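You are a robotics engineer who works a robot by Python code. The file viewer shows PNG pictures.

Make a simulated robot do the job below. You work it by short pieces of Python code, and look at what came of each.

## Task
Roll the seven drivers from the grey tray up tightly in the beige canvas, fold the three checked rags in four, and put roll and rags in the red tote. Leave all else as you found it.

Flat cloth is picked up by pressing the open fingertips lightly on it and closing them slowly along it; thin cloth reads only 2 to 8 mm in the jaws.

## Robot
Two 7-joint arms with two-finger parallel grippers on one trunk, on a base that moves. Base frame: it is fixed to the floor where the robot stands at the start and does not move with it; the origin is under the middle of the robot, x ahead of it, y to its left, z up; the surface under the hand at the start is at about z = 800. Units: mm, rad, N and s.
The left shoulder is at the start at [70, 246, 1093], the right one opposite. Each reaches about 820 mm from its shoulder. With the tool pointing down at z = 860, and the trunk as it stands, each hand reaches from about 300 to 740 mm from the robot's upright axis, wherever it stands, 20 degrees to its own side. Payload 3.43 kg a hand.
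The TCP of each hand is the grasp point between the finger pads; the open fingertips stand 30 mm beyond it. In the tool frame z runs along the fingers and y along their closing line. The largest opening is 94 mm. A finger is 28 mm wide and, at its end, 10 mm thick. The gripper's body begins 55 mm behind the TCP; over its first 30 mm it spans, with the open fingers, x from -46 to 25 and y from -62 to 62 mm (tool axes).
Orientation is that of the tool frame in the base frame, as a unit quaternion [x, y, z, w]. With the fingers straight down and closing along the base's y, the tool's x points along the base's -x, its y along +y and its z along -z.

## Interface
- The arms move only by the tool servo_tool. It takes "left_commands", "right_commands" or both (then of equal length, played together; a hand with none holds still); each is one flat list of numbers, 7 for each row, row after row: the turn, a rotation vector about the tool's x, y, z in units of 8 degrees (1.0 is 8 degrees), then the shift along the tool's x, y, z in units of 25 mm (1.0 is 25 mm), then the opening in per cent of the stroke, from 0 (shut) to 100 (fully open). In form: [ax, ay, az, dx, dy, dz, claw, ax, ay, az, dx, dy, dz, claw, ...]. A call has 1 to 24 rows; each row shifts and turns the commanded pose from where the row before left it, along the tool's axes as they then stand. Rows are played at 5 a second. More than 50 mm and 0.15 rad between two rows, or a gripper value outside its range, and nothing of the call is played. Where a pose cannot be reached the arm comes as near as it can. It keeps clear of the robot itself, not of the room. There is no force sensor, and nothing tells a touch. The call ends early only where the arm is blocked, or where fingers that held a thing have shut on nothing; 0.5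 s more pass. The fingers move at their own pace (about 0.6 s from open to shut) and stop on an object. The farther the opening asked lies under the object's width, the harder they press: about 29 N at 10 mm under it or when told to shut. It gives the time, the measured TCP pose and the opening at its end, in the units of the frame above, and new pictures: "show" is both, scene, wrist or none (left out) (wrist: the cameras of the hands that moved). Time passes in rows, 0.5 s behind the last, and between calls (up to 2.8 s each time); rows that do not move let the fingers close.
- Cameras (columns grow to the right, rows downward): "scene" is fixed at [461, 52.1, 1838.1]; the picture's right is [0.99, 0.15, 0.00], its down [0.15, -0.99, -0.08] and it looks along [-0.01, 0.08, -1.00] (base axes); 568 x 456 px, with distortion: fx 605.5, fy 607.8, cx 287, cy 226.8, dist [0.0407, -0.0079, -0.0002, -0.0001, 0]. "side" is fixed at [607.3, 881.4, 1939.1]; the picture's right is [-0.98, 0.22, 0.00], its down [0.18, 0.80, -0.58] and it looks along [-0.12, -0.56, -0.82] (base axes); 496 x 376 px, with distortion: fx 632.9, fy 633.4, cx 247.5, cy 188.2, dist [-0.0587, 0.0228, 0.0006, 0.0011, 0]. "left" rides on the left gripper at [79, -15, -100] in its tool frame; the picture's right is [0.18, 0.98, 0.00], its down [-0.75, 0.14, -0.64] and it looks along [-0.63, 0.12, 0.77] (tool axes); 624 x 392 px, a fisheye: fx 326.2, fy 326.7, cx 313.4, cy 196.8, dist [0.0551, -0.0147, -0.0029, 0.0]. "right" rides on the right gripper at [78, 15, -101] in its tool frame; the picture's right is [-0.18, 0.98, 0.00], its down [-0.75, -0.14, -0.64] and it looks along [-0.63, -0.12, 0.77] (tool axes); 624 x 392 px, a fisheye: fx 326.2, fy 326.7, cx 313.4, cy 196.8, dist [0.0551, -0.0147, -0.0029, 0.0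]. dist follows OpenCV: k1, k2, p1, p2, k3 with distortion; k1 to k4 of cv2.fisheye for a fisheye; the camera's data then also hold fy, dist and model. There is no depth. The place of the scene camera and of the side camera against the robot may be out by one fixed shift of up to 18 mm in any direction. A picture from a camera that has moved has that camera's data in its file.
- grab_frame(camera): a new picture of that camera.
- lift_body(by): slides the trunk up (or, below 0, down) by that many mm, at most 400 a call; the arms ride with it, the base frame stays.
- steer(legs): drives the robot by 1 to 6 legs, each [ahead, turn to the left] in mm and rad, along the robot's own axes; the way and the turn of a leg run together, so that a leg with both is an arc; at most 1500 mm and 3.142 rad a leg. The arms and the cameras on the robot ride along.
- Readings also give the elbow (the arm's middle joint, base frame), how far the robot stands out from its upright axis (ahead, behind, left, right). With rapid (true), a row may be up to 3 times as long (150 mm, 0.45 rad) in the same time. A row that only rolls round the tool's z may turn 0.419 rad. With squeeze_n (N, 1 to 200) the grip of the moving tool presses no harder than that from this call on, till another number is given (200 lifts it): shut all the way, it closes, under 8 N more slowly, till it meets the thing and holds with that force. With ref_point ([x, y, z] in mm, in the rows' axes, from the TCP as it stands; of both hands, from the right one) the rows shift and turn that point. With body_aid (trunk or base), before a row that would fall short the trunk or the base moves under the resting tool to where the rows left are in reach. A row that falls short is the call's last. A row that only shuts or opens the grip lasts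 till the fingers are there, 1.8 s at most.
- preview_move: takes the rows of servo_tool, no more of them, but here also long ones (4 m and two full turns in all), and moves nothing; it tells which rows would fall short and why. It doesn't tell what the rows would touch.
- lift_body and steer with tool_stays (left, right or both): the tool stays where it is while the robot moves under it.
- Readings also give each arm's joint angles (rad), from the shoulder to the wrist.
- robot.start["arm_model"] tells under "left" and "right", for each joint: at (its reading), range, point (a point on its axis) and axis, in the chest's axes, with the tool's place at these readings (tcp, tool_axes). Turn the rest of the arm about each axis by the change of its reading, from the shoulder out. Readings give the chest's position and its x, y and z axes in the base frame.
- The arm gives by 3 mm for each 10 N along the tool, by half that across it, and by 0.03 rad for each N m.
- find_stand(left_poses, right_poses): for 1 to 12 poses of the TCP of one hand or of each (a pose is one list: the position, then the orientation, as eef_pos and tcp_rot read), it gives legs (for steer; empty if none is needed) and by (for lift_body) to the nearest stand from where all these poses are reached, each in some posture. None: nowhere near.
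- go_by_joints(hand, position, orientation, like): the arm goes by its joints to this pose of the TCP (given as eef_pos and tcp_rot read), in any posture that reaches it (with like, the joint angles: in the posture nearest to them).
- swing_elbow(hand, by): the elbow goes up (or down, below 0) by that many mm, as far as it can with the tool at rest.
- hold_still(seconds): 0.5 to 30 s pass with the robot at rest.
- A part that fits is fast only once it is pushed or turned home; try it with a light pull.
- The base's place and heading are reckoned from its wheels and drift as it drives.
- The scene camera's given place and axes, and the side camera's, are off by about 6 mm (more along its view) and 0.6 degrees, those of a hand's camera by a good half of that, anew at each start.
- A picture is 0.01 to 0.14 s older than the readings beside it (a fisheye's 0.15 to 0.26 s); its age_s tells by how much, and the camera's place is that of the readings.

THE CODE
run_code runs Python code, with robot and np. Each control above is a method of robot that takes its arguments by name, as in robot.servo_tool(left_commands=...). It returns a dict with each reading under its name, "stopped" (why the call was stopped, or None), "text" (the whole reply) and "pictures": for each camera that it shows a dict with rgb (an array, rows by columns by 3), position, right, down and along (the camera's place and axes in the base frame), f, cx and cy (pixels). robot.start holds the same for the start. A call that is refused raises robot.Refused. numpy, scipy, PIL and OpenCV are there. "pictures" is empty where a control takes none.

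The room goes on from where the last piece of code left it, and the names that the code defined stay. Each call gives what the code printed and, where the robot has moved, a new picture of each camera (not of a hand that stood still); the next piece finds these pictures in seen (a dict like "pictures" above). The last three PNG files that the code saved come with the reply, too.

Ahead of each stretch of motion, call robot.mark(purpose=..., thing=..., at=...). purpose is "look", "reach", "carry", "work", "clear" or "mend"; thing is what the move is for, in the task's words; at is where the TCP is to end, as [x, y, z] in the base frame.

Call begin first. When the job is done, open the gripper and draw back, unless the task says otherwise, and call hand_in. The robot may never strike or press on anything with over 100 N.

Request:
begin()

```text
The code runs in /workdir/runs/start0.
t: 0.0
left_eef_pos: [414.6, 416.1, 1050.8]
left_tcp_rot: [0.0, 1.0, 0.003, 0.001]
left_finger_gap: 94.1
left_joint angles: [2.648, 1.436, 0.853, 1.909, -0.445, -2.374, 1.347]
left_elbow: [116.0, 530.0, 1138.0]
right_eef_pos: [486.1, 54.5, 972.6]
right_tcp_rot: [0.001, 1.0, 0.0, 0.0]
right_finger_gap: 94.1
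right_joint angles: [2.18, 0.009, 1.033, 1.391, 1.869, 1.496, -2.484]
right_elbow: [316.0, -223.0, 1246.0]
trunk travel left (down, up): [-673.0, 167.0]
robot x, y, heading: [-1.7, 0.8, -0.002]
stands out: [540.0, 270.0, 600.0, 310.0]
chest position: [0.1, 0.2, 1093.2]
chest axes: [[1.0, 0.0, -0.0001], [0.0, 1.0, -0.0002], [0.0001, 0.0002, 1.0]]
at 0 s; pictures: scene, right, left, side
```

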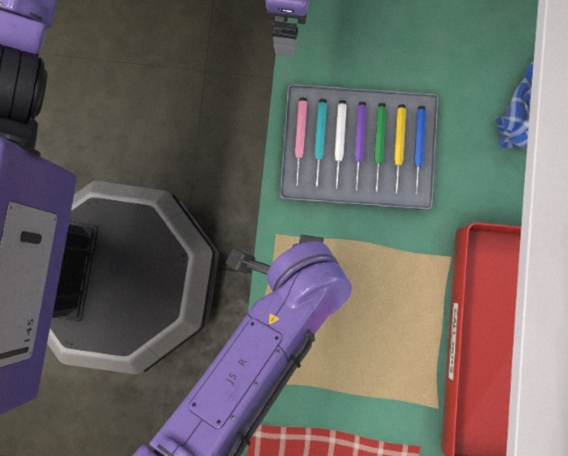

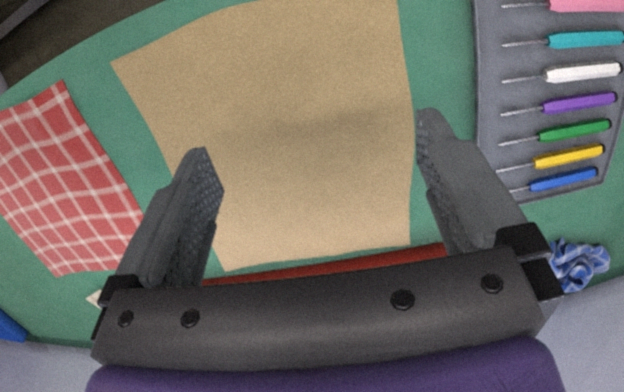

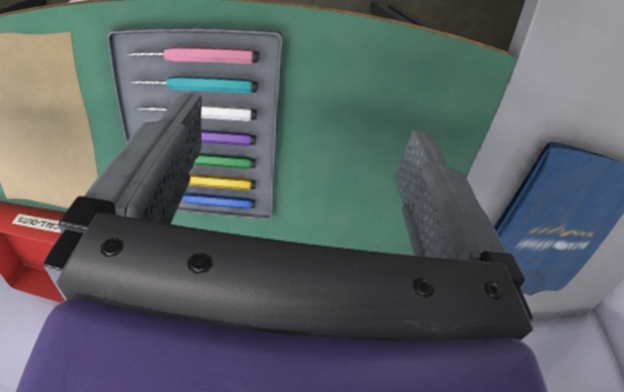

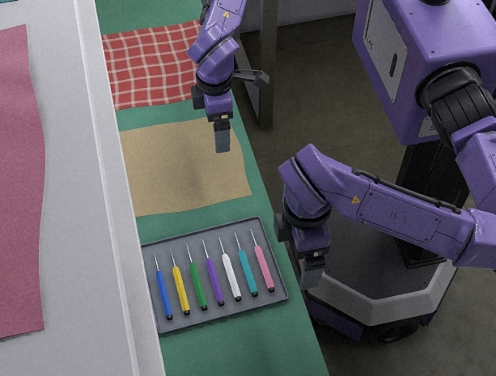

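```python
import numpy as np, cv2, json
from PIL import Image
from scipy.spatial.transform import Rotation as Rot
S=robot.start
print(S.keys())
for k,v in S.items():
    if k not in('pictures','text'): print(k,v)
for k,p in S['pictures'].items():
    print(k,{a:b for a,b in p.items() if a!='rgb'})
def save(name,rgb,s=2,box=None):
    if box is not None:
        x0,y0,x1,y1=box; rgb=rgb[y0:y1,x0:x1]
    im=cv2.resize(np.ascontiguousarray(rgb),None,fx=s,fy=s,interpolation=cv2.INTER_CUBIC)
    Image.fromarray(im).save(name)
save('a.png',S['pictures']['scene']['rgb'],2.5)
save('b.png',S['pictures']['side']['rgb'],2.5)
save('c.png',S['pictures']['right']['rgb'],2.2)
```

```text
dict_keys(['stopped', 'text', 't', 'left_eef_pos', 'left_tcp_rot', 'left_finger_gap', 'left_joint angles', 'left_elbow', 'right_eef_pos', 'right_tcp_rot', 'right_finger_gap', 'right_joint angles', 'right_elbow', 'trunk travel left (down, up)', 'robot x, y, heading', 'stands out', 'chest position', 'chest axes', 'pictures', 'arm_model'])
stopped None
t 0.0
left_eef_pos [414.6, 416.1, 1050.8]
left_tcp_rot [0.0, 1.0, 0.003, 0.001]
left_finger_gap 94.1
left_joint angles [2.648, 1.436, 0.853, 1.909, -0.445, -2.374, 1.347]
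left_elbow [116.0, 530.0, 1138.0]
right_eef_pos [486.1, 54.5, 972.6]
right_tcp_rot [0.001, 1.0, 0.0, 0.0]
right_finger_gap 94.1
right_joint angles [2.18, 0.009, 1.033, 1.391, 1.869, 1.496, -2.484]
right_elbow [316.0, -223.0, 1246.0]
trunk travel left (down, up) [-673.0, 167.0]
robot x, y, heading [-1.7, 0.8, -0.002]
stands out [540.0, 270.0, 600.0, 310.0]
chest position [0.1, 0.2, 1093.2]
chest axes [[1.0, 0.0, -0.0001], [0.0, 1.0, -0.0002], [0.0001, 0.0002, 1.0]]
arm_model {'left': {'at': [2.64836, 1.43571, 0.85416, 1.90869, -0.44558, -2.37312, 1.34792], 'range': [[-1.15192, 2.96706], [-0.40143, 2.56563], [-2.56563, 2.56563], [0.03491, 2.51327], [-2.86234, 2.86234], [-2.86234, 2.86234], [-3.00197, 3.00197]], 'point': [[69.9, 176.8, 0.1], [69.9, 246.0, 0.1], [75.4, 332.1, 10.4], [116.0, 529.9, 44.8], [218.8, 511.2, 82.4], [414.0, 414.7, 148.0], [414.1, 415.0, 93.0]], 'axis': [[0.0, -1.0, -0.0002], [-0.8809, -0.0001, 0.4733], [-0.0637, -0.9909, -0.1188], [0.3561, 0.0886, -0.9302], [-0.8584, 0.4243, -0.2882], [-0.8454, -0.1933, 0.4979], [-0.0016, -0.0049, 1.0]], 'slides': [False, False, False, False, False, False, False], 'tcp': [414.3, 415.7, -42.0], 'tool_axes': [[-1.0, 0.0006, -0.0015], [0.0006, 1.0, 0.0049], [0.0016, 0.0049, -1.0]]}, 'right': {'at': [2.17939, 0.0082, 1.03411, 1.3912, 1.8689, 1.4954, -2.48291], 'range': [[-1.15192, 2.96706], [-0.40143, 2.56563], [-2.56563, 2.56563], [0.03491, 2.51327], [-2.86234, 2.86234], [-2.86234, 2.86234], [-3.00197, 3.00197]], 'point': [[69.9, -177.3, 0.0], [69.9, -246.5, 0.0], [141.1, -247.2, 49.7], [316.2, -223.4, 153.3], [385.7, -137.9, 139.4], [485.7, 54.1, 69.7], [485.8, 54.1, 14.7]], 'axis': [[0.0, -1.0, -0.0002], [0.5718, 0.0002, -0.8204], [0.8204, -0.0083, 0.5718], [-0.488, 0.5111, 0.7075], [0.4399, 0.8441, -0.3064], [-0.5281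, 0.6861, -0.5004], [0.0005, 0.0001, -1.0]], 'slides': [False, False, False, False, False, False, False], 'tcp': [485.8, 54.1, -120.3], 'tool_axes': [[-1.0, 0.0025, -0.0005], [0.0025, 1.0, 0.0001], [0.0005, 0.0001, -1.0]]}}
scene {'position': array([ 461. ,   52.1, 1838.1]), 'right': array([0.9886, 0.1502, 0.    ]), 'down': array([ 0.1497, -0.9852, -0.084 ]), 'along': array([-0.0126,  0.083 , -0.9965]), 'f': 605.5, 'cx': 287.0, 'cy': 226.8, 'fy': 607.8, 'dist': array([ 0.0407, -0.0079, -0.0002, -0.0001,  0.    ]), 'model': 'radial', 'age_s': 0.055}
right {'position': array([ 407.5,   69.7, 1073.6]), 'right': array([1.872e-01, 9.824e-01, 3.000e-04]), 'down': array([ 0.7525, -0.1436,  0.6427]), 'along': array([ 0.6314, -0.1201, -0.766 ]), 'f': 326.2, 'cx': 313.4, 'cy': 196.8, 'fy': 326.7, 'dist': array([ 0.0551, -0.0147, -0.0029,  0.    ]), 'model': 'fisheye', 'age_s': 0.254}
left {'position': array([ 334.9,  400.5, 1150.5]), 'right': array([-0.1827,  0.9832,  0.0047]), 'down': array([0.7526, 0.1367, 0.6441]), 'along': array([ 0.6327,  0.1212, -0.7649]), 'f': 326.2, 'cx': 313.4, 'cy': 196.8, 'fy': 326.7, 'dist': array([ 0.0551, -0.0147, -0.0029,  0.    ]), 'model': 'fisheye', 'age_s': 0.23}
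side {'position': array([ 607.3,  881.4, 1939.1]), 'right': array([-0.9763,  0.2166,  0.    ]), 'down': array([ 0.1772,  0.7983, -0.5756]), 'along': array([-0.1247, -0.5619, -0.8177]), 'f': 632.9, 'cx': 247.5, 'cy': 188.2, 'fy': 633.4, 'dist': array([-0.0587,  0.0228,  0.0006,  0.0011,  0.    ]), 'model': 'radial', 'age_s': 0.063}
at 0 s; pictures: a.png, b.png, c.png
```

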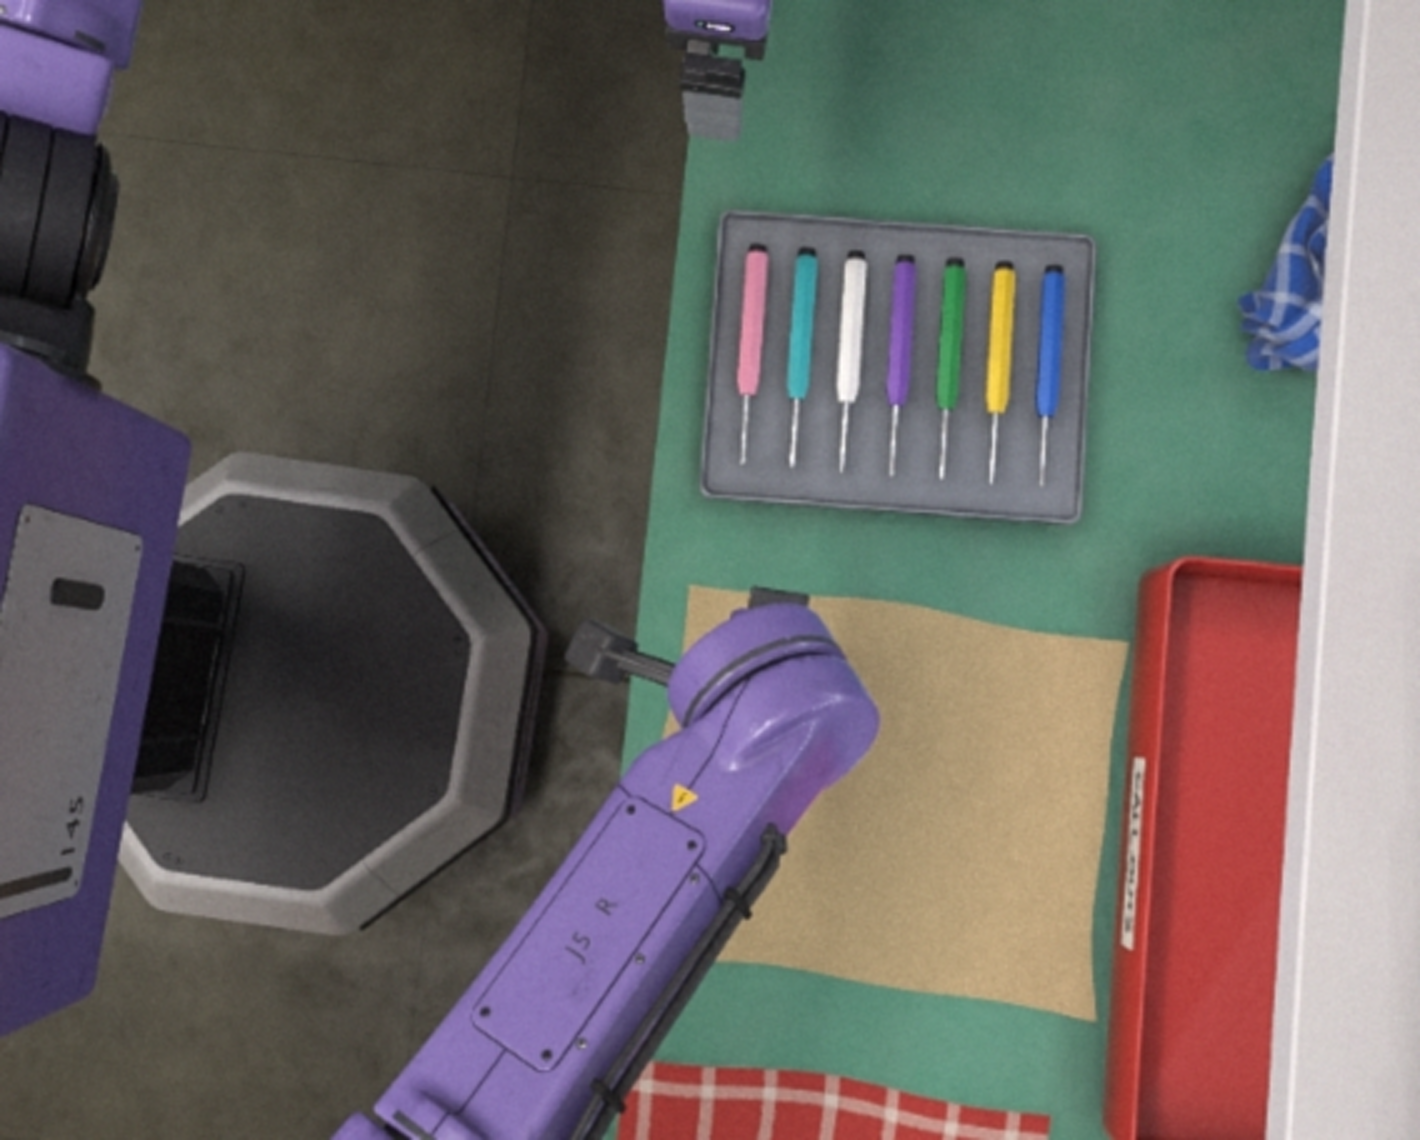

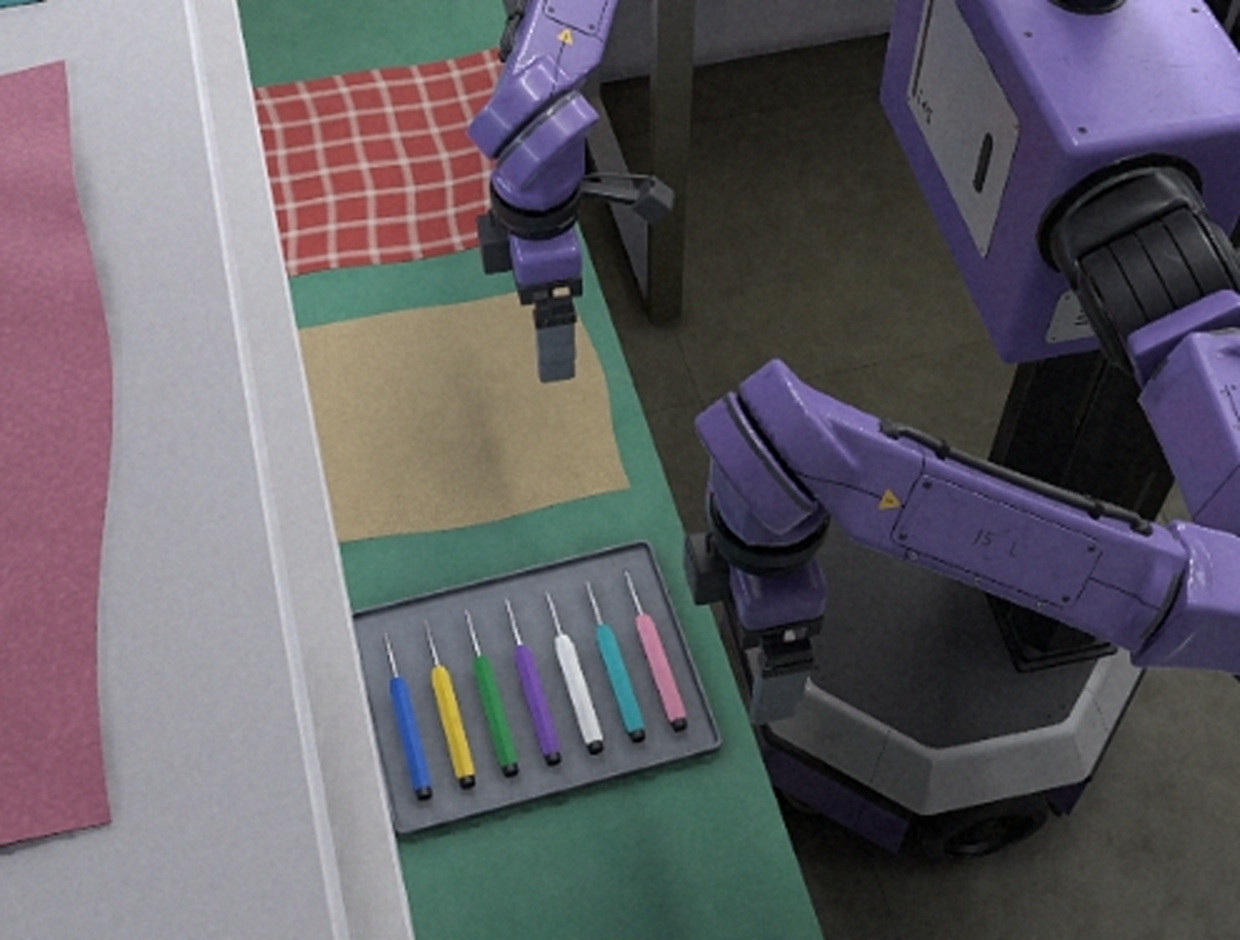

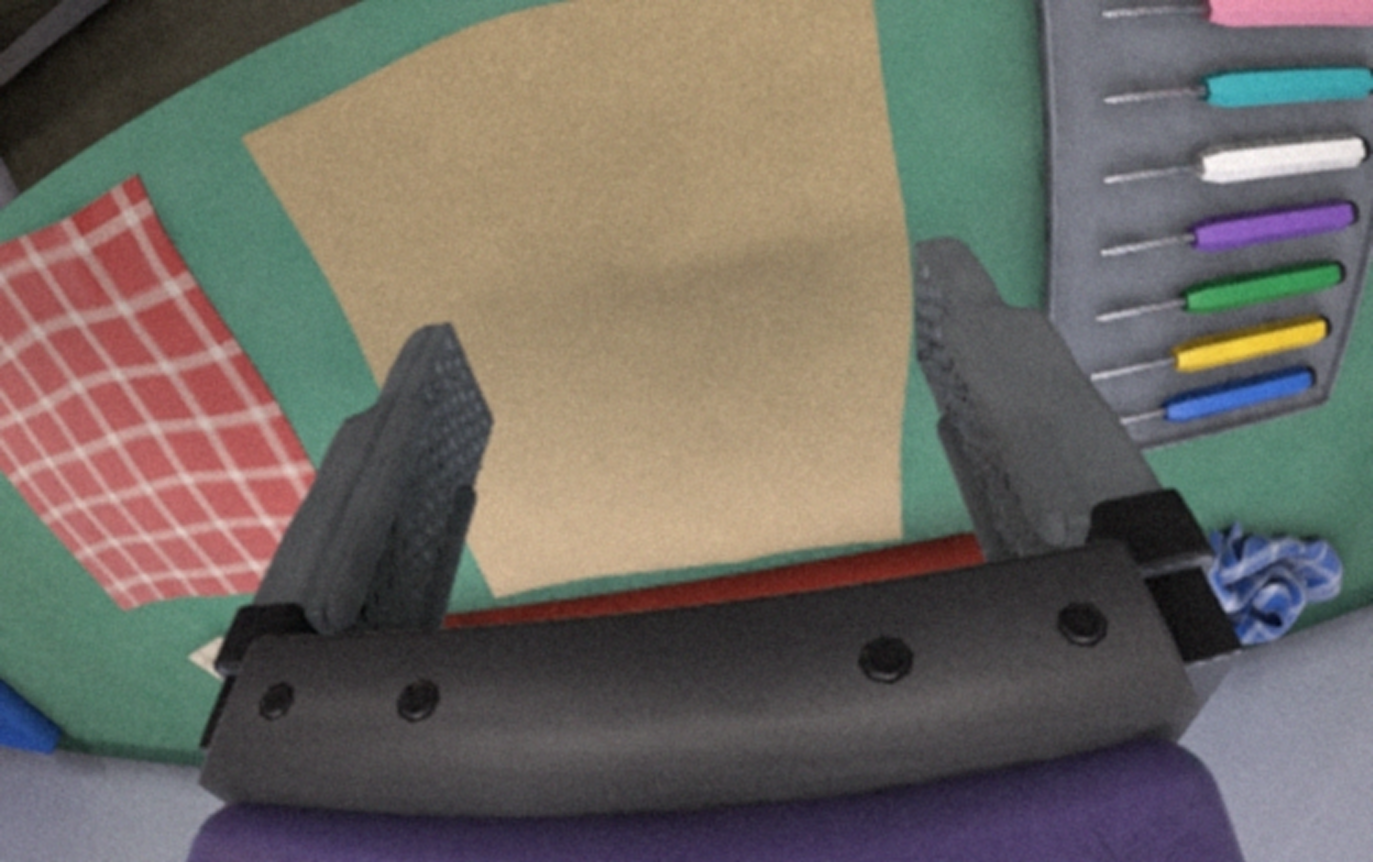

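```python
def camR(p): return np.stack([p['right'],p['down'],p['along']]).astype(float)  # rows
def camK(p): return np.array([[p['f'],0,p['cx']],[0,p.get('fy',p['f']),p['cy']],[0,0,1.]])
def project(p,P):
    P=np.atleast_2d(np.asarray(P,float)); Pc=(P-p['position'])@camR(p).T
    d=p['dist']
    if p['model']=='fisheye':
        r=np.hypot(Pc[:,0],Pc[:,1]); th=np.arctan2(r,Pc[:,2])
        td=th*(1+d[0]*th**2+d[1]*th**4+d[2]*th**6+d[3]*th**8)
        s=td/np.maximum(r,1e-9); x=Pc[:,0]*s; y=Pc[:,1]*s
        bad=th>1.4
    else:
        x=Pc[:,0]/Pc[:,2]; y=Pc[:,1]/Pc[:,2]; r2=x*x+y*y
        k=1+d[0]*r2+d[1]*r2**2+d[4]*r2**3
        bad=(Pc[:,2]<=0)|(r2>1.5)
        x,y=x*k+2*d[2]*x*y+d[3]*(r2+2*x*x), y*k+d[2]*(r2+2*y*y)+2*d[3]*x*y
    uv=np.stack([p['f']*x+p['cx'],p.get('fy',p['f'])*y+p['cy']],1); uv[bad]=-1e4
    return uv
def ray(p,uv):
    uv=np.asarray(uv,float).reshape(-1,1,2)
    if p['model']=='fisheye': n=cv2.fisheye.undistortPoints(uv,camK(p),np.array(p['dist'],float).reshape(4,1))
    else: n=cv2.undistortPoints(uv,camK(p),np.array(p['dist'],float))
    n=n.reshape(-1,2); d=np.c_[n,np.ones(len(n))]@camR(p)
    return d/np.linalg.norm(d,axis=1,keepdims=True)
def hit(p,uv,z=800):
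    d=ray(p,uv); t=(z-p['position'][2])/d[:,2]
    r=p['position']+d*t[:,None]
    return r[0] if len(r)==1 else r
def tri(obs):
    A=np.zeros((3,3));b=np.zeros(3);ds=[]
    for p,uv in obs:
        d=ray(p,uv)[0];M=np.eye(3)-np.outer(d,d);A+=M;b+=M@p['position'];ds.append((M,p['position']))
    X=np.linalg.solve(A,b)
    return X,[round(float(np.linalg.norm(M@(X-o))),1) for M,o in ds]
def ortho(p,z=800,xr=(350,1100),yr=(-700,700),s=1.0,grid=50,name=None):
    # picture: up = +x, left = +y (robot's view)
    xs=np.arange(xr[1],xr[0],-1/s); ys=np.arange(yr[1],yr[0],-1/s)
    X,Y=np.meshgrid(xs,ys,indexing='ij')
    uv=project(p,np.c_[X.ravel(),Y.ravel(),np.full(X.size,z)]).astype(np.float32)
    im=cv2.remap(np.ascontiguousarray(p['rgb']),uv[:,0].reshape(X.shape),uv[:,1].reshape(X.shape),cv2.INTER_CUBIC)
    if grid:
        ov=im.copy()
        for x in range(int(np.ceil(xr[0]/grid))*grid,int(xr[1])+1,grid):
            r=int(round((xr[1]-x)*s)); cv2.line(ov,(0,r),(im.shape[1],r),(255,255,255),1)
        for y in range(int(np.ceil(yr[0]/grid))*grid,int(yr[1])+1,grid):
            c=int(round((yr[1]-y)*s)); cv2.line(ov,(c,0),(c,im.shape[0]),(255,255,255),1)
        im=cv2.addWeighted(im,0.75,ov,0.25,0)
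        for x in range(int(np.ceil(xr[0]/grid))*grid,int(xr[1])+1,grid):
            r=int(round((xr[1]-x)*s)); cv2.putText(im,str(x),(2,r-2),0,0.42,(255,255,0),1,cv2.LINE_AA)
        for y in range(int(np.ceil(yr[0]/grid))*grid,int(yr[1])+1,grid):
            c=int(round((yr[1]-y)*s)); cv2.putText(im,str(y),(c+2,12),0,0.42,(255,255,0),1,cv2.LINE_AA)
    if name: Image.fromarray(im).save(name)
    return im
P0=S['pictures']
ortho(P0['scene'],name='a.png',yr=(-500,650),s=1.2)
ortho(P0['right'],name='b.png',xr=(350,1250),yr=(-800,700))
save('c.png',P0['left']['rgb'],2.2)
```

```text
at 0 s; pictures: a.png, b.png, c.png
```

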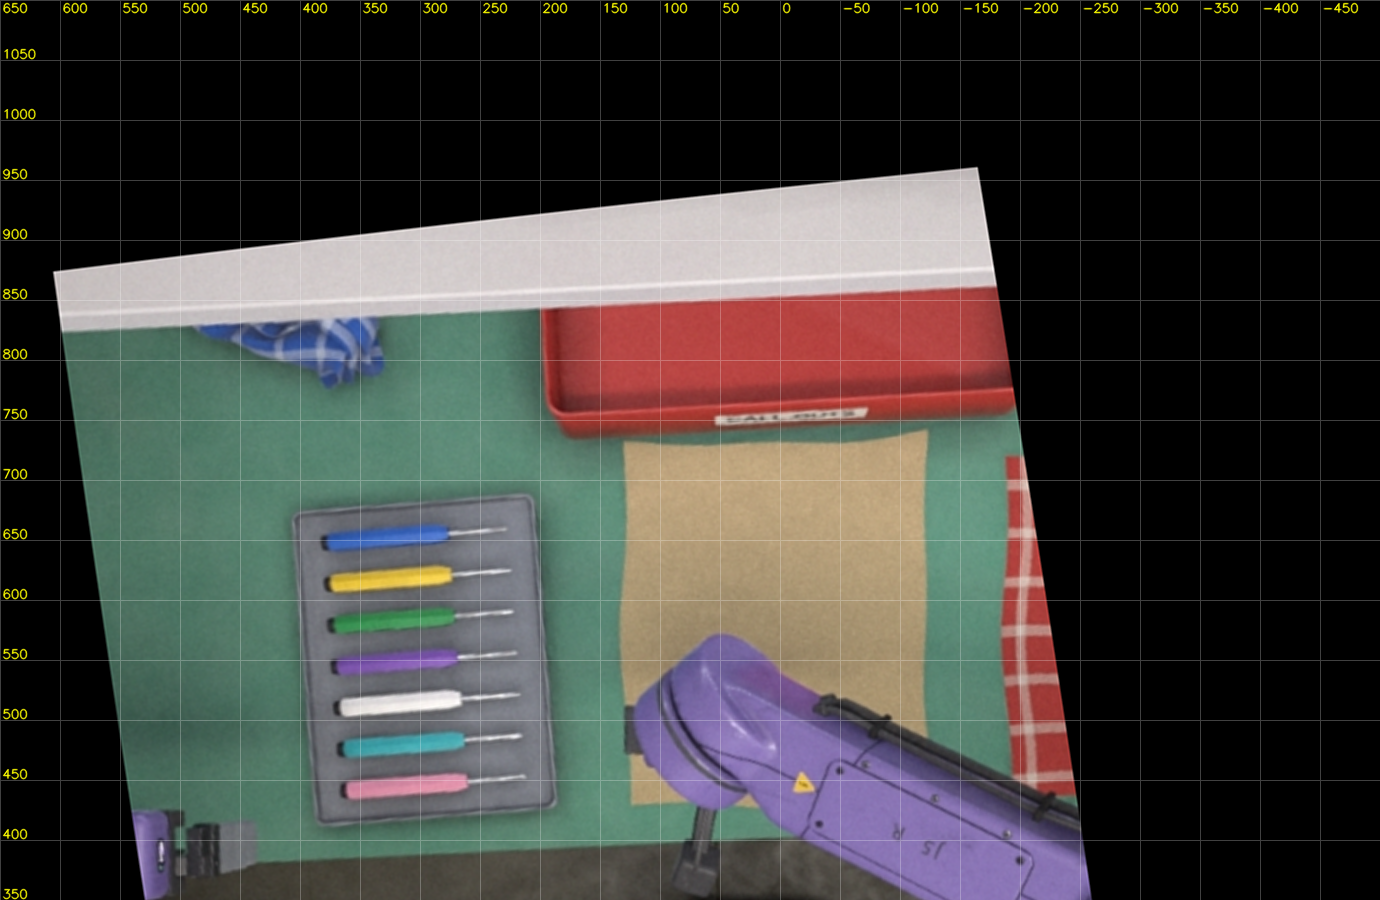

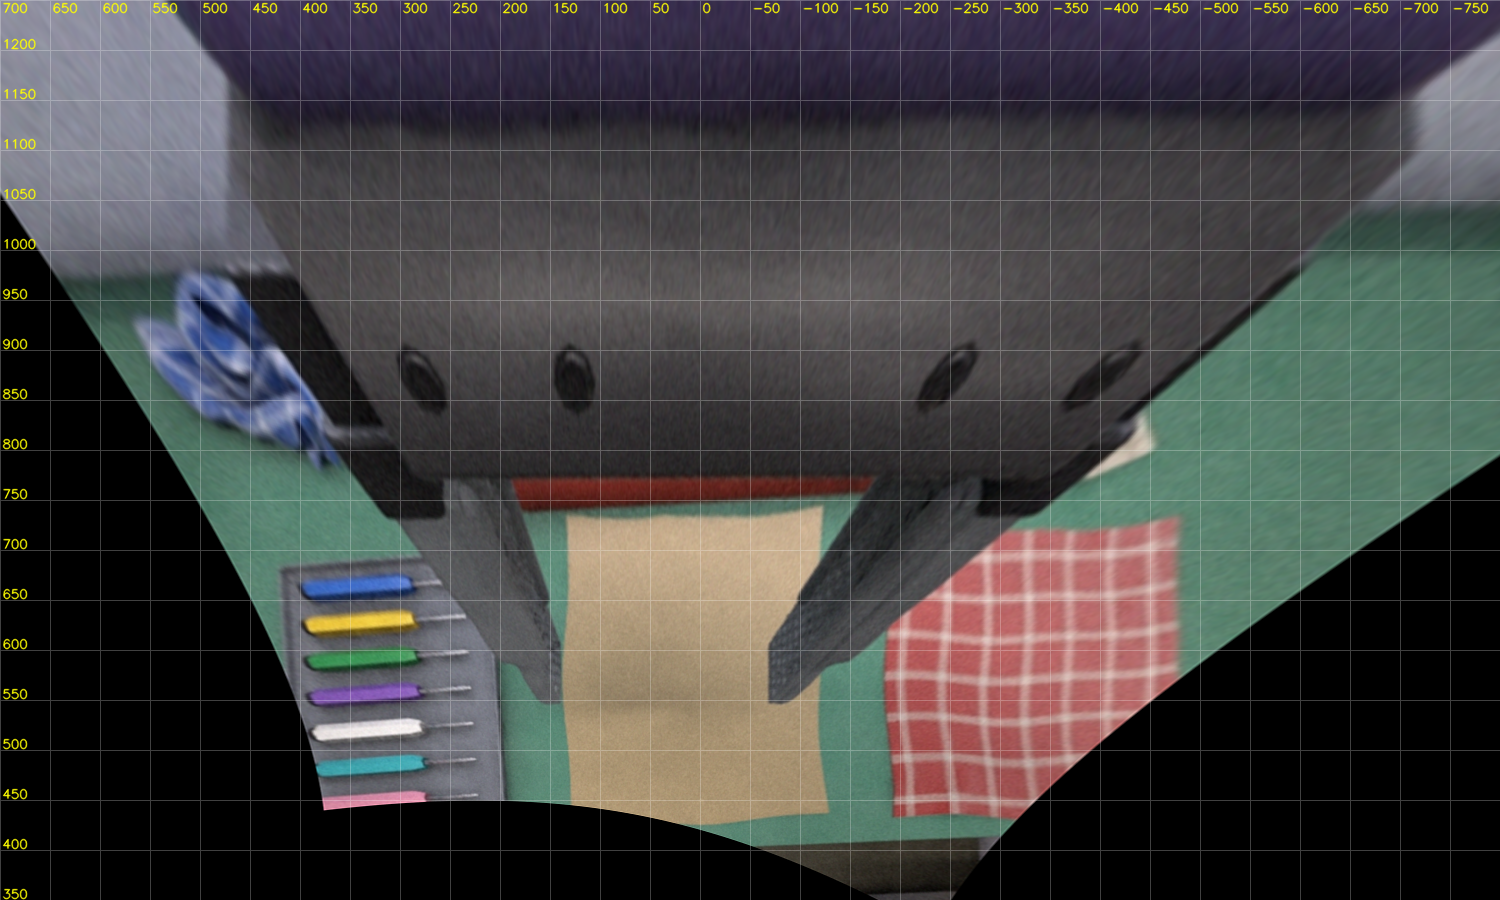

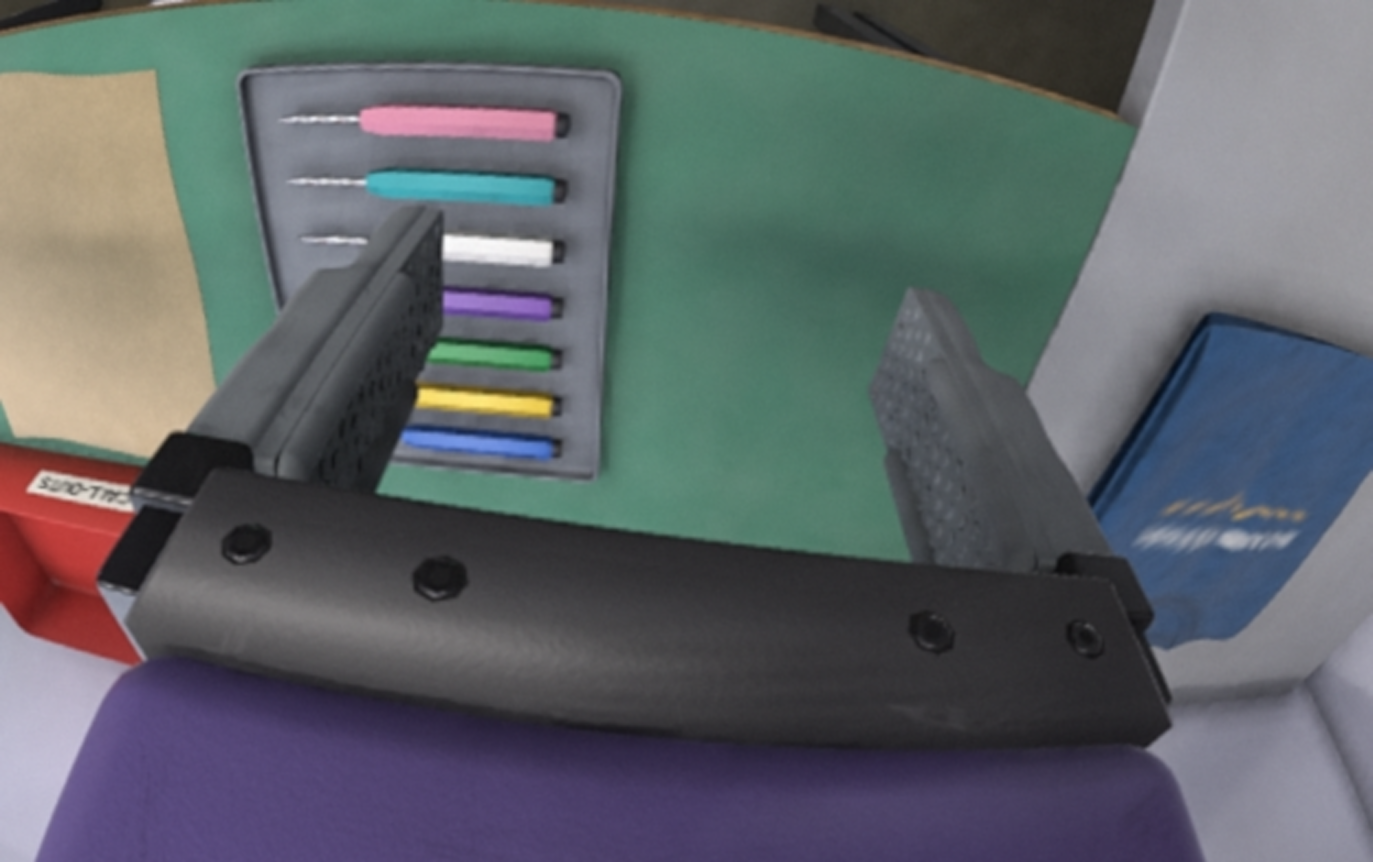

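```python
sc,sd,rr,ll=P0['scene'],P0['side'],P0['right'],P0['left']
def U(x,y,s): return ((x+0.5)/s-0.5,(y+0.5)/s-0.5)
print('canvas near-left',tri([(sc,U(690,585,2.5)),(sd,U(628,488,2.5)),(ll,U(155,70,2.2))]))
print('canvas far-left',tri([(sc,U(1128,641,2.5)),(rr,U(902,539,2.2))]))
print('canvas far-right',tri([(sc,U(1096,1020,2.5)),(rr,U(497,597,2.2)),(ll,U(12,436,2.2))]))
print('pink tip',tri([(sc,U(743,463,2.5)),(sd,U(627,571,2.5)),(ll,U(279,120,2.2)),(rr,U(1103,14,2.2))]))
print('pink tip',tri([(ll,U(279,120,2.2)),(rr,U(1103,14,2.2))]))
print('teal tip',tri([(ll,U(289,181,2.2)),(rr,U(1105,100,2.2))]))
print('teal tip',tri([(sc,U(792,467,2.5)),(sd,U(588,582,2.5))]))
print('white tip',tri([(ll,U(301,240,2.2)),(rr,U(1105,180,2.2))]))
print('tray fl',tri([(sc,U(1094,237,2.5)),(sd,U(400,833,2.5)),(ll,U(598,478,2.2)),(rr,U(1330,400,2.2))]))
print('tray nl',tri([(sc,U(723,213,2.5)),(sd,U(721,748,2.5)),(ll,U(618,72,2.2))]))
# shelf edge: planes
def plane(p,a,b):
    n=np.cross(ray(p,a)[0],ray(p,b)[0]); n/=np.linalg.norm(n); return n,n@p['position']
n1,d1=plane(sc,U(1346,0,2.5),U(1266,1140,2.5)); n2,d2=plane(sd,U(236,0,2.5),U(413,940,2.5))
for y in(-200,100,400):
    print('shelf lower edge',y,np.linalg.solve([n1,n2,[0,1,0]],[d1,d2,y]))
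n1,d1=plane(sc,U(1363,0,2.5),U(1287,1140,2.5)); n2,d2=plane(sd,U(185,0,2.5),U(342,940,2.5))
for y in(-200,100,400):
    print('shelf top edge',y,np.linalg.solve([n1,n2,[0,1,0]],[d1,d2,y]))
n1,d1=plane(sc,U(690,140,2.5),U(622,770,2.5)); n2,d2=plane(sd,U(590,250,2.5),U(822,940,2.5))
for y in(-200,100,400):
    print('bench edge',y,np.linalg.solve([n1,n2,[0,1,0]],[d1,d2,y]))
print('label',tri([(sc,U(1139,760,2.5)),(ll,U(137,512,2.2))]))
print('label',tri([(sc,U(1133,948,2.5)),(ll,U(27,492,2.2))]))
save('a.png',ll['rgb'],6,(0,170,120,330))
save('b.png',sc['rgb'],5,(420,200,568,456))
save('c.png',rr['rgb'],6,(0,240,160,392))
```

```text
canvas near-left (array([428.90767695, 122.22760346, 799.54694554]), [2.3, 4.3, 4.1])
canvas far-left (array([730.96520282, 131.97223347, 804.14194141]), [1.2, 1.2])
canvas far-right (array([ 738.43370543, -121.72047458,  802.0970271 ]), [3.4, 3.8, 6.7])
pink tip (array([451.67901856, 211.68482266, 815.52747923]), [2.7, 1.8, 4.2, 2.3])
pink tip (array([450.31475877, 213.55129204, 815.13962942]), [2.7, 2.7])
teal tip (array([484.22321935, 216.0371487 , 814.25317109]), [2.8, 2.8])
teal tip (array([486.5704881 , 212.85135143, 815.48335369]), [0.9, 0.9])
white tip (array([518.85686196, 219.26631961, 813.34329696]), [2.4, 2.4])
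tray fl (array([666.69786136, 400.86951304, 814.66553003]), [2.7, 4.0, 4.6, 2.8])
tray nl (array([412.92626462, 381.00269665, 808.36830745]), [1.6, 2.8, 3.5])
shelf lower edge -200 [ 677.10706346 -200.         1295.88300752]
shelf lower edge 100 [ 665.84213025  100.         1286.29679606]
shelf lower edge 400 [ 654.57719704  400.         1276.7105846 ]
shelf top edge -200 [ 717.00318765 -200.         1212.33939079]
shelf top edge 100 [ 704.52623922  100.         1204.27996108]
shelf top edge 400 [ 692.04929079  400.         1196.22053137]
bench edge -200 [ 415.6386357 -200.         847.3498041]
bench edge 100 [400.13911318 100.         823.46483288]
bench edge 400 [384.63959065 400.         799.57986166]
label (array([736.74408868,  52.46974138, 846.59578041]), [0.0, 0.0])
label (array([743.9118634 , -67.70298422, 849.65212555]), [3.4, 3.4])
at 0 s; pictures: a.png, b.png, c.png
```

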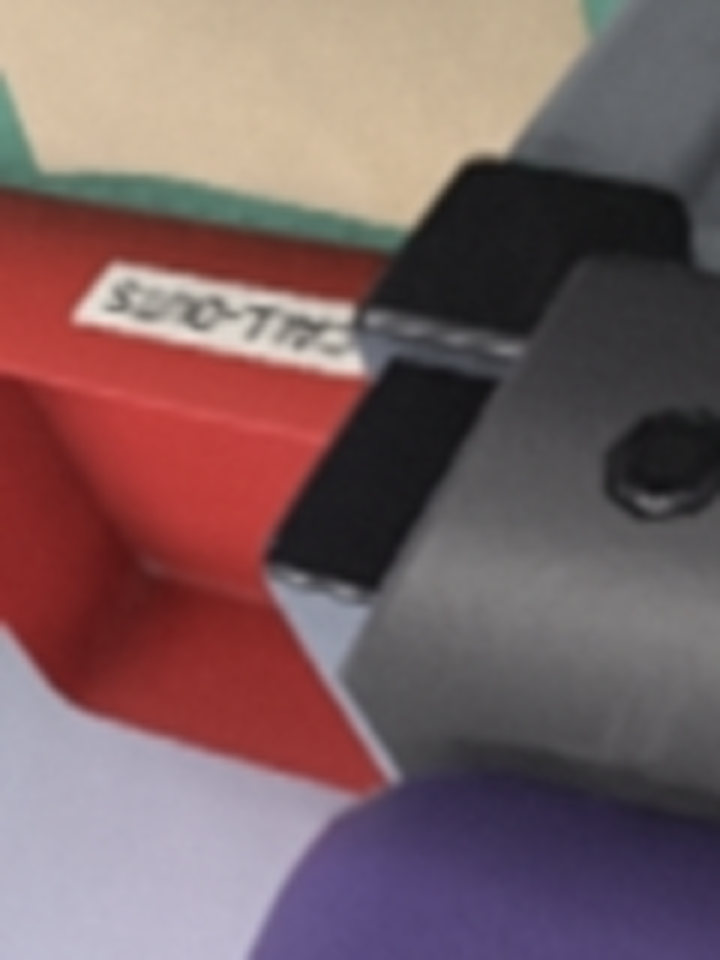

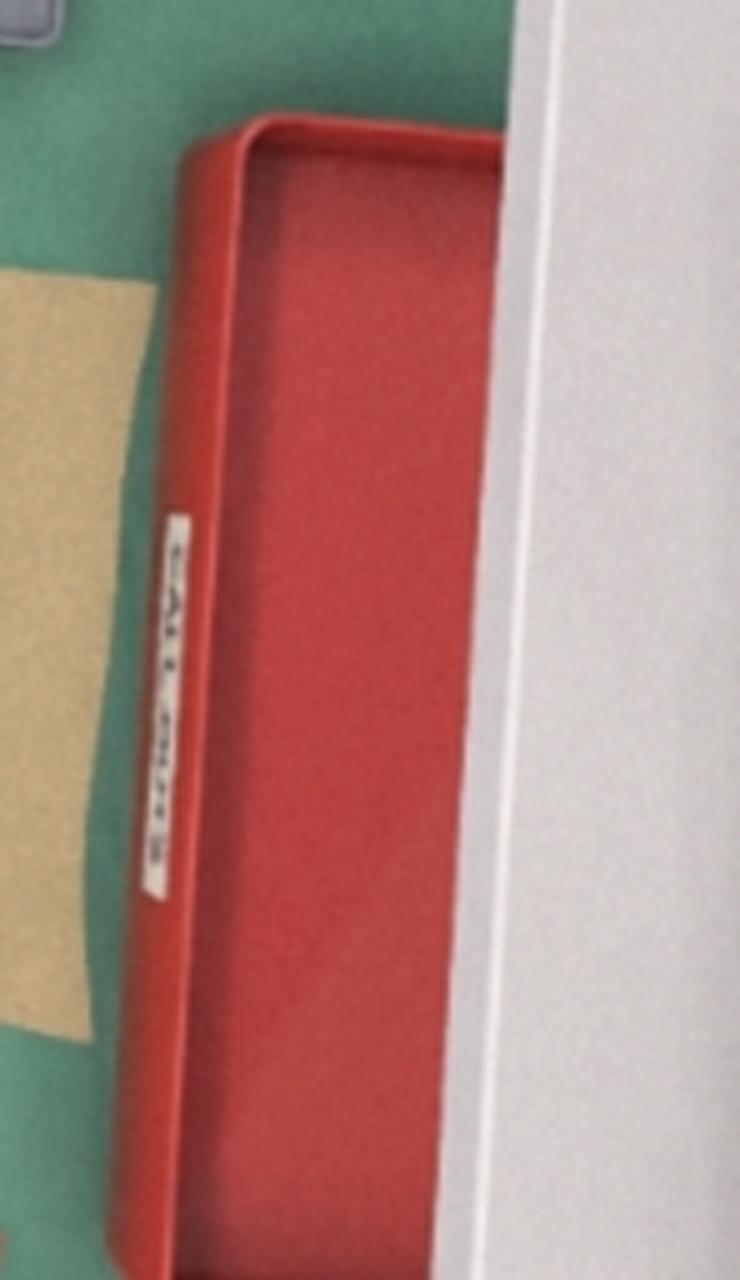

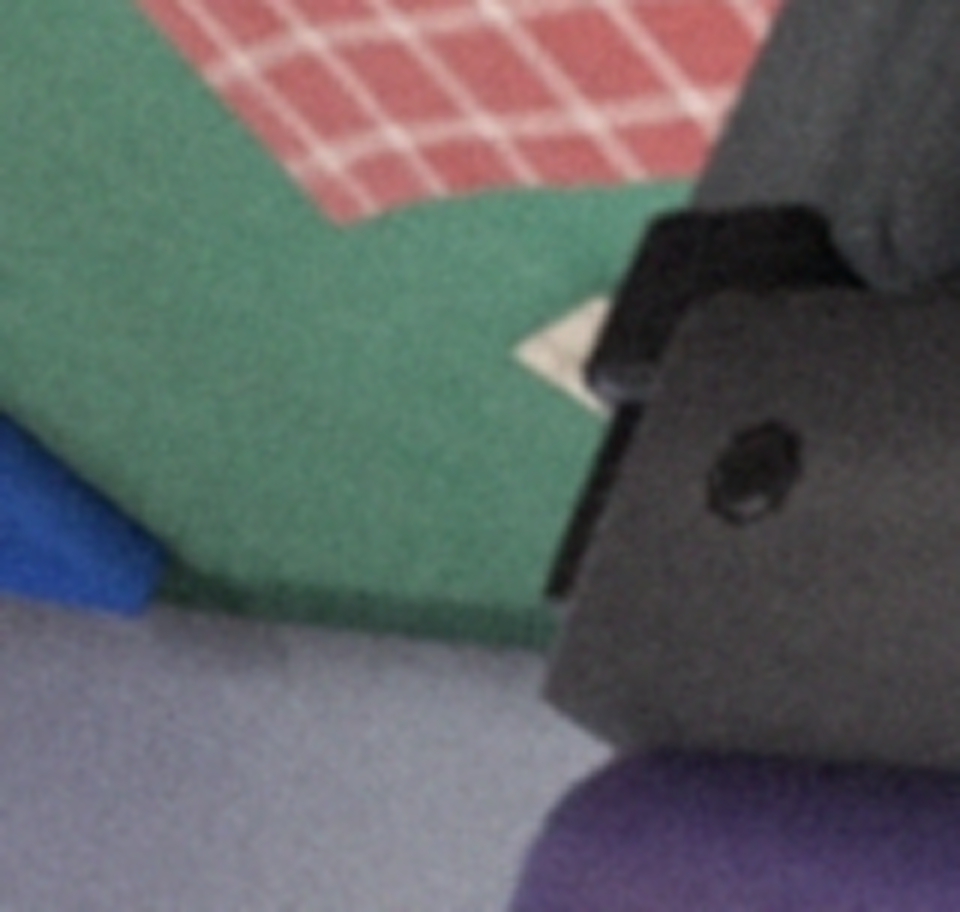

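```python
save('a.png',sd['rgb'],8,(0,0,130,80))
save('b.png',ll['rgb'],5,(440,0,624,330))
ortho(sd,name='c.png',xr=(100,900),yr=(-900,700),s=0.9)
print([m for m in dir(robot) if not m.startswith('_')])
r=robot.preview_move(right_commands=[0,0,3,2,0,0,100])
print(r['text'])
print({k:v for k,v in r.items() if k not in('text','pictures')})
```

```text
['Refused', 'start']
every row is in reach
{'stopped': None, 'every row is in reach': ''}
at 0 s; pictures: scene, side, a.png, b.png, c.png
```

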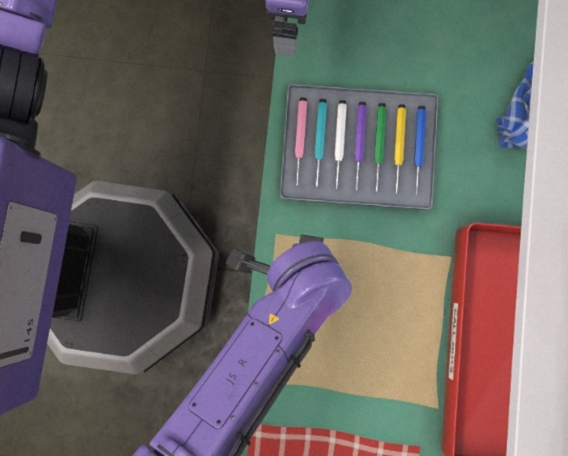

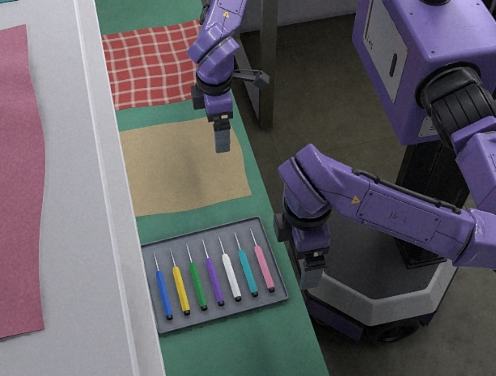

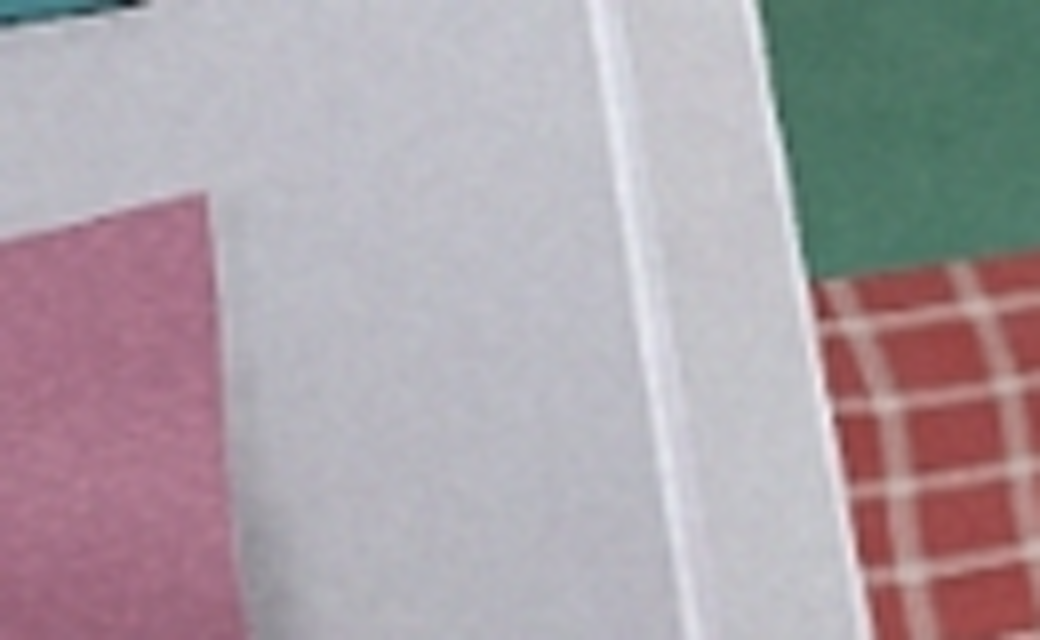

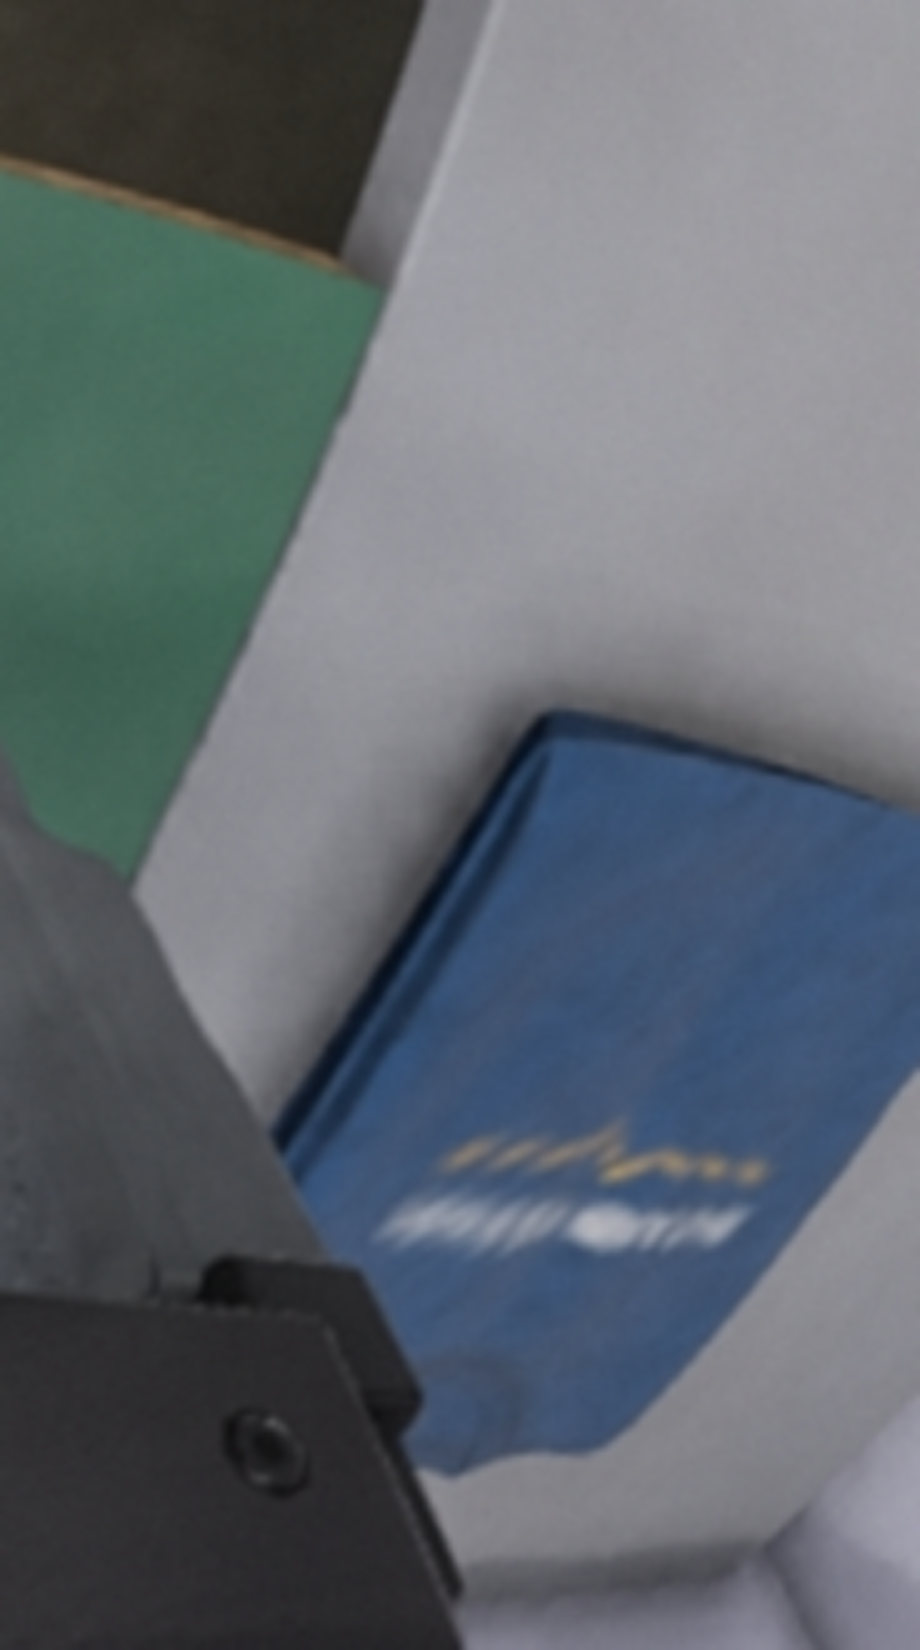

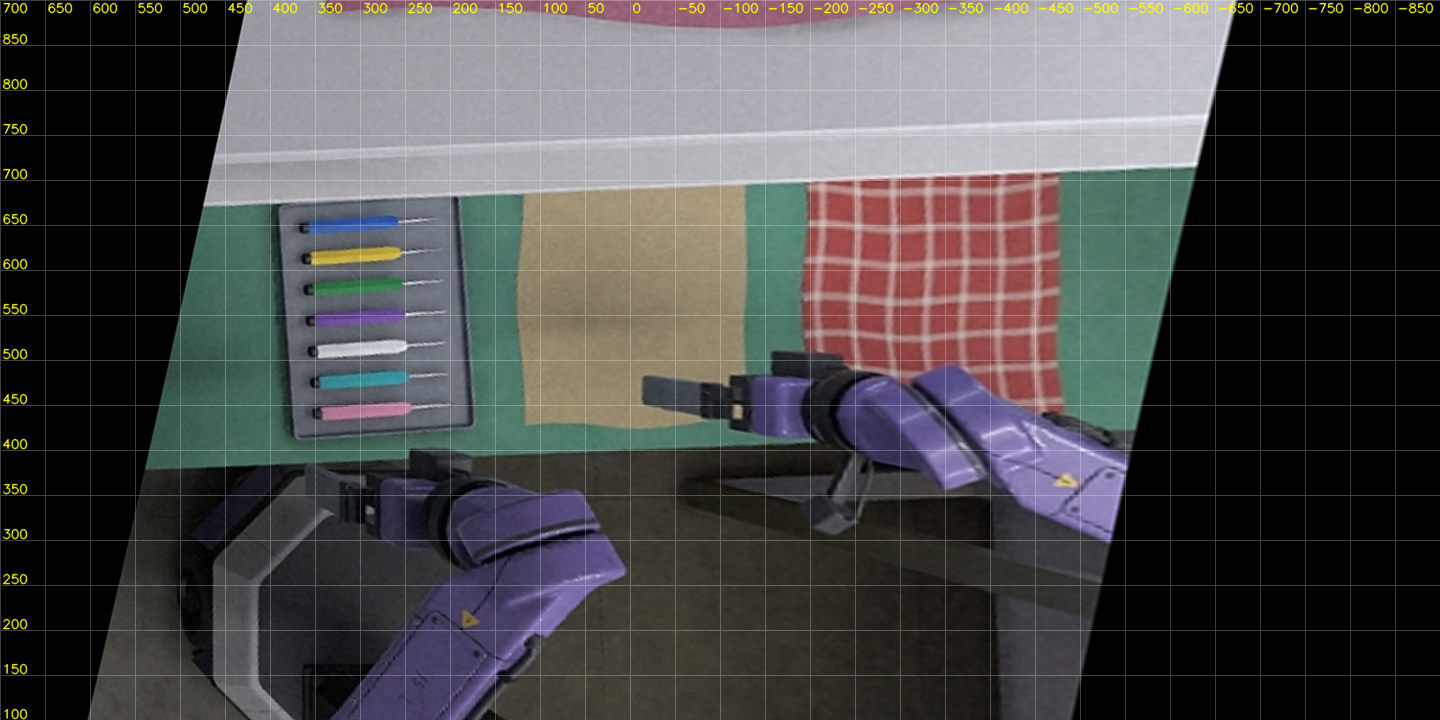

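```python
print('left wall',hit(ll,U(1137,128,2.2)),hit(ll,U(1028,385,2.2)))
print('blue bin',hit(rr,(28,333)),hit(rr,(0,308)),'back wall',hit(rr,(60,345)),hit(rr,(90,348)),hit(rr,(615,277)))
AM=S['arm_model']
def fk(h,q,chest=None,full=False):
    m=AM[h]; T=np.eye(4); pts=[];axs=[]
    for i in range(7):
        a=np.array(m['axis'][i],float);a/=np.linalg.norm(a);p=np.array(m['point'][i],float)
        pts.append(T[:3,:3]@p+T[:3,3]);axs.append(T[:3,:3]@a)
        R=Rot.from_rotvec(a*(q[i]-m['at'][i])).as_matrix();M=np.eye(4);M[:3,:3]=R;M[:3,3]=p-R@p;T=T@M
    p=T[:3,:3]@np.array(m['tcp'])+T[:3,3];R=T[:3,:3]@np.array(m['tool_axes']).T
    cp,cR=chest if chest is not None else (np.array(ST['chest position']),np.array(ST['chest axes']).T)
    pts=np.array(pts)@cR.T+cp;axs=np.array(axs)@cR.T
    return (cR@p+cp,cR@R,pts,axs) if full else (cR@p+cp,cR@R)
ST=dict(S)
D0=np.array([[-1,0,0],[0,1,0],[0,0,-1.]])
def Rz(d): return Rot.from_euler('z',d,degrees=True).as_matrix()
def Ry(d): return Rot.from_euler('y',d,degrees=True).as_matrix()
def Rx(d): return Rot.from_euler('x',d,degrees=True).as_matrix()
def ori(yaw=0,fwd=0,left=0):
    # fingers down, yawed; then fingertips swung ahead (+x) by fwd and to the left (+y) by left, degrees
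    return Rx(left)@Ry(-fwd)@Rz(yaw)@D0
def pose(h,st=None):
    st=st or ST
    return np.array(st[h+'_eef_pos'],float),Rot.from_quat(st[h+'_tcp_rot']).as_matrix()
def ik(h,p,R,q0=None,chest=None,it=200):
    q=np.array(ST[h+'_joint angles'] if q0 is None else q0,float);rg=np.array(AM[h]['range'])
    for _ in range(it):
        pp,RR,pts,axs=fk(h,q,chest,True)
        e=np.r_[(p-pp)/300,Rot.from_matrix(R@RR.T).as_rotvec()]
        if np.linalg.norm(e)<1e-3:break
        J=np.r_[np.cross(axs,pp-pts).T/300,axs.T]
        W=np.diag(np.clip(np.minimum(q-rg[:,0],rg[:,1]-q)/0.3,0.02,1))
        dq=W@J.T@np.linalg.solve(J@W@J.T+1e-3*np.eye(6),e)
        dq*=min(1,0.15/np.abs(dq).max());q=np.clip(q+dq,rg[:,0],rg[:,1])
    return q,np.linalg.norm(e[:3])*300,np.linalg.norm(e[3:])
for h in('left','right'): print(fk(h,ST[h+'_joint angles'])[0],pose(h)[0])
o=ortho(sc,z=814,xr=(400,700),yr=(180,420),s=4,grid=20,name='a.png')
o=ortho(ll,z=814,xr=(400,700),yr=(180,420),s=4,grid=20,name='b.png')
o=ortho(sd,z=814,xr=(400,700),yr=(180,420),s=4,grid=20,name='c.png')
```

```text
left wall [370.94157716 653.3561416  800.        ] [545.63262324 663.07616895 800.        ]
blue bin [ 996.83619609 -917.02688426  800.        ] [ 865.42143165 -904.19628286  800.        ] back wall [1047.06538799 -803.04046781  800.        ] [1039.09831161 -659.37294582  800.        ] [971.49759596 615.05912803 800.        ]
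[ 414.17140391  415.94868491 1050.5043496 ] [ 414.6  416.1 1050.8]
[486.32078524  53.63496591 972.99889104] [486.1  54.5 972.6]
at 0 s; pictures: a.png, b.png, c.png
```

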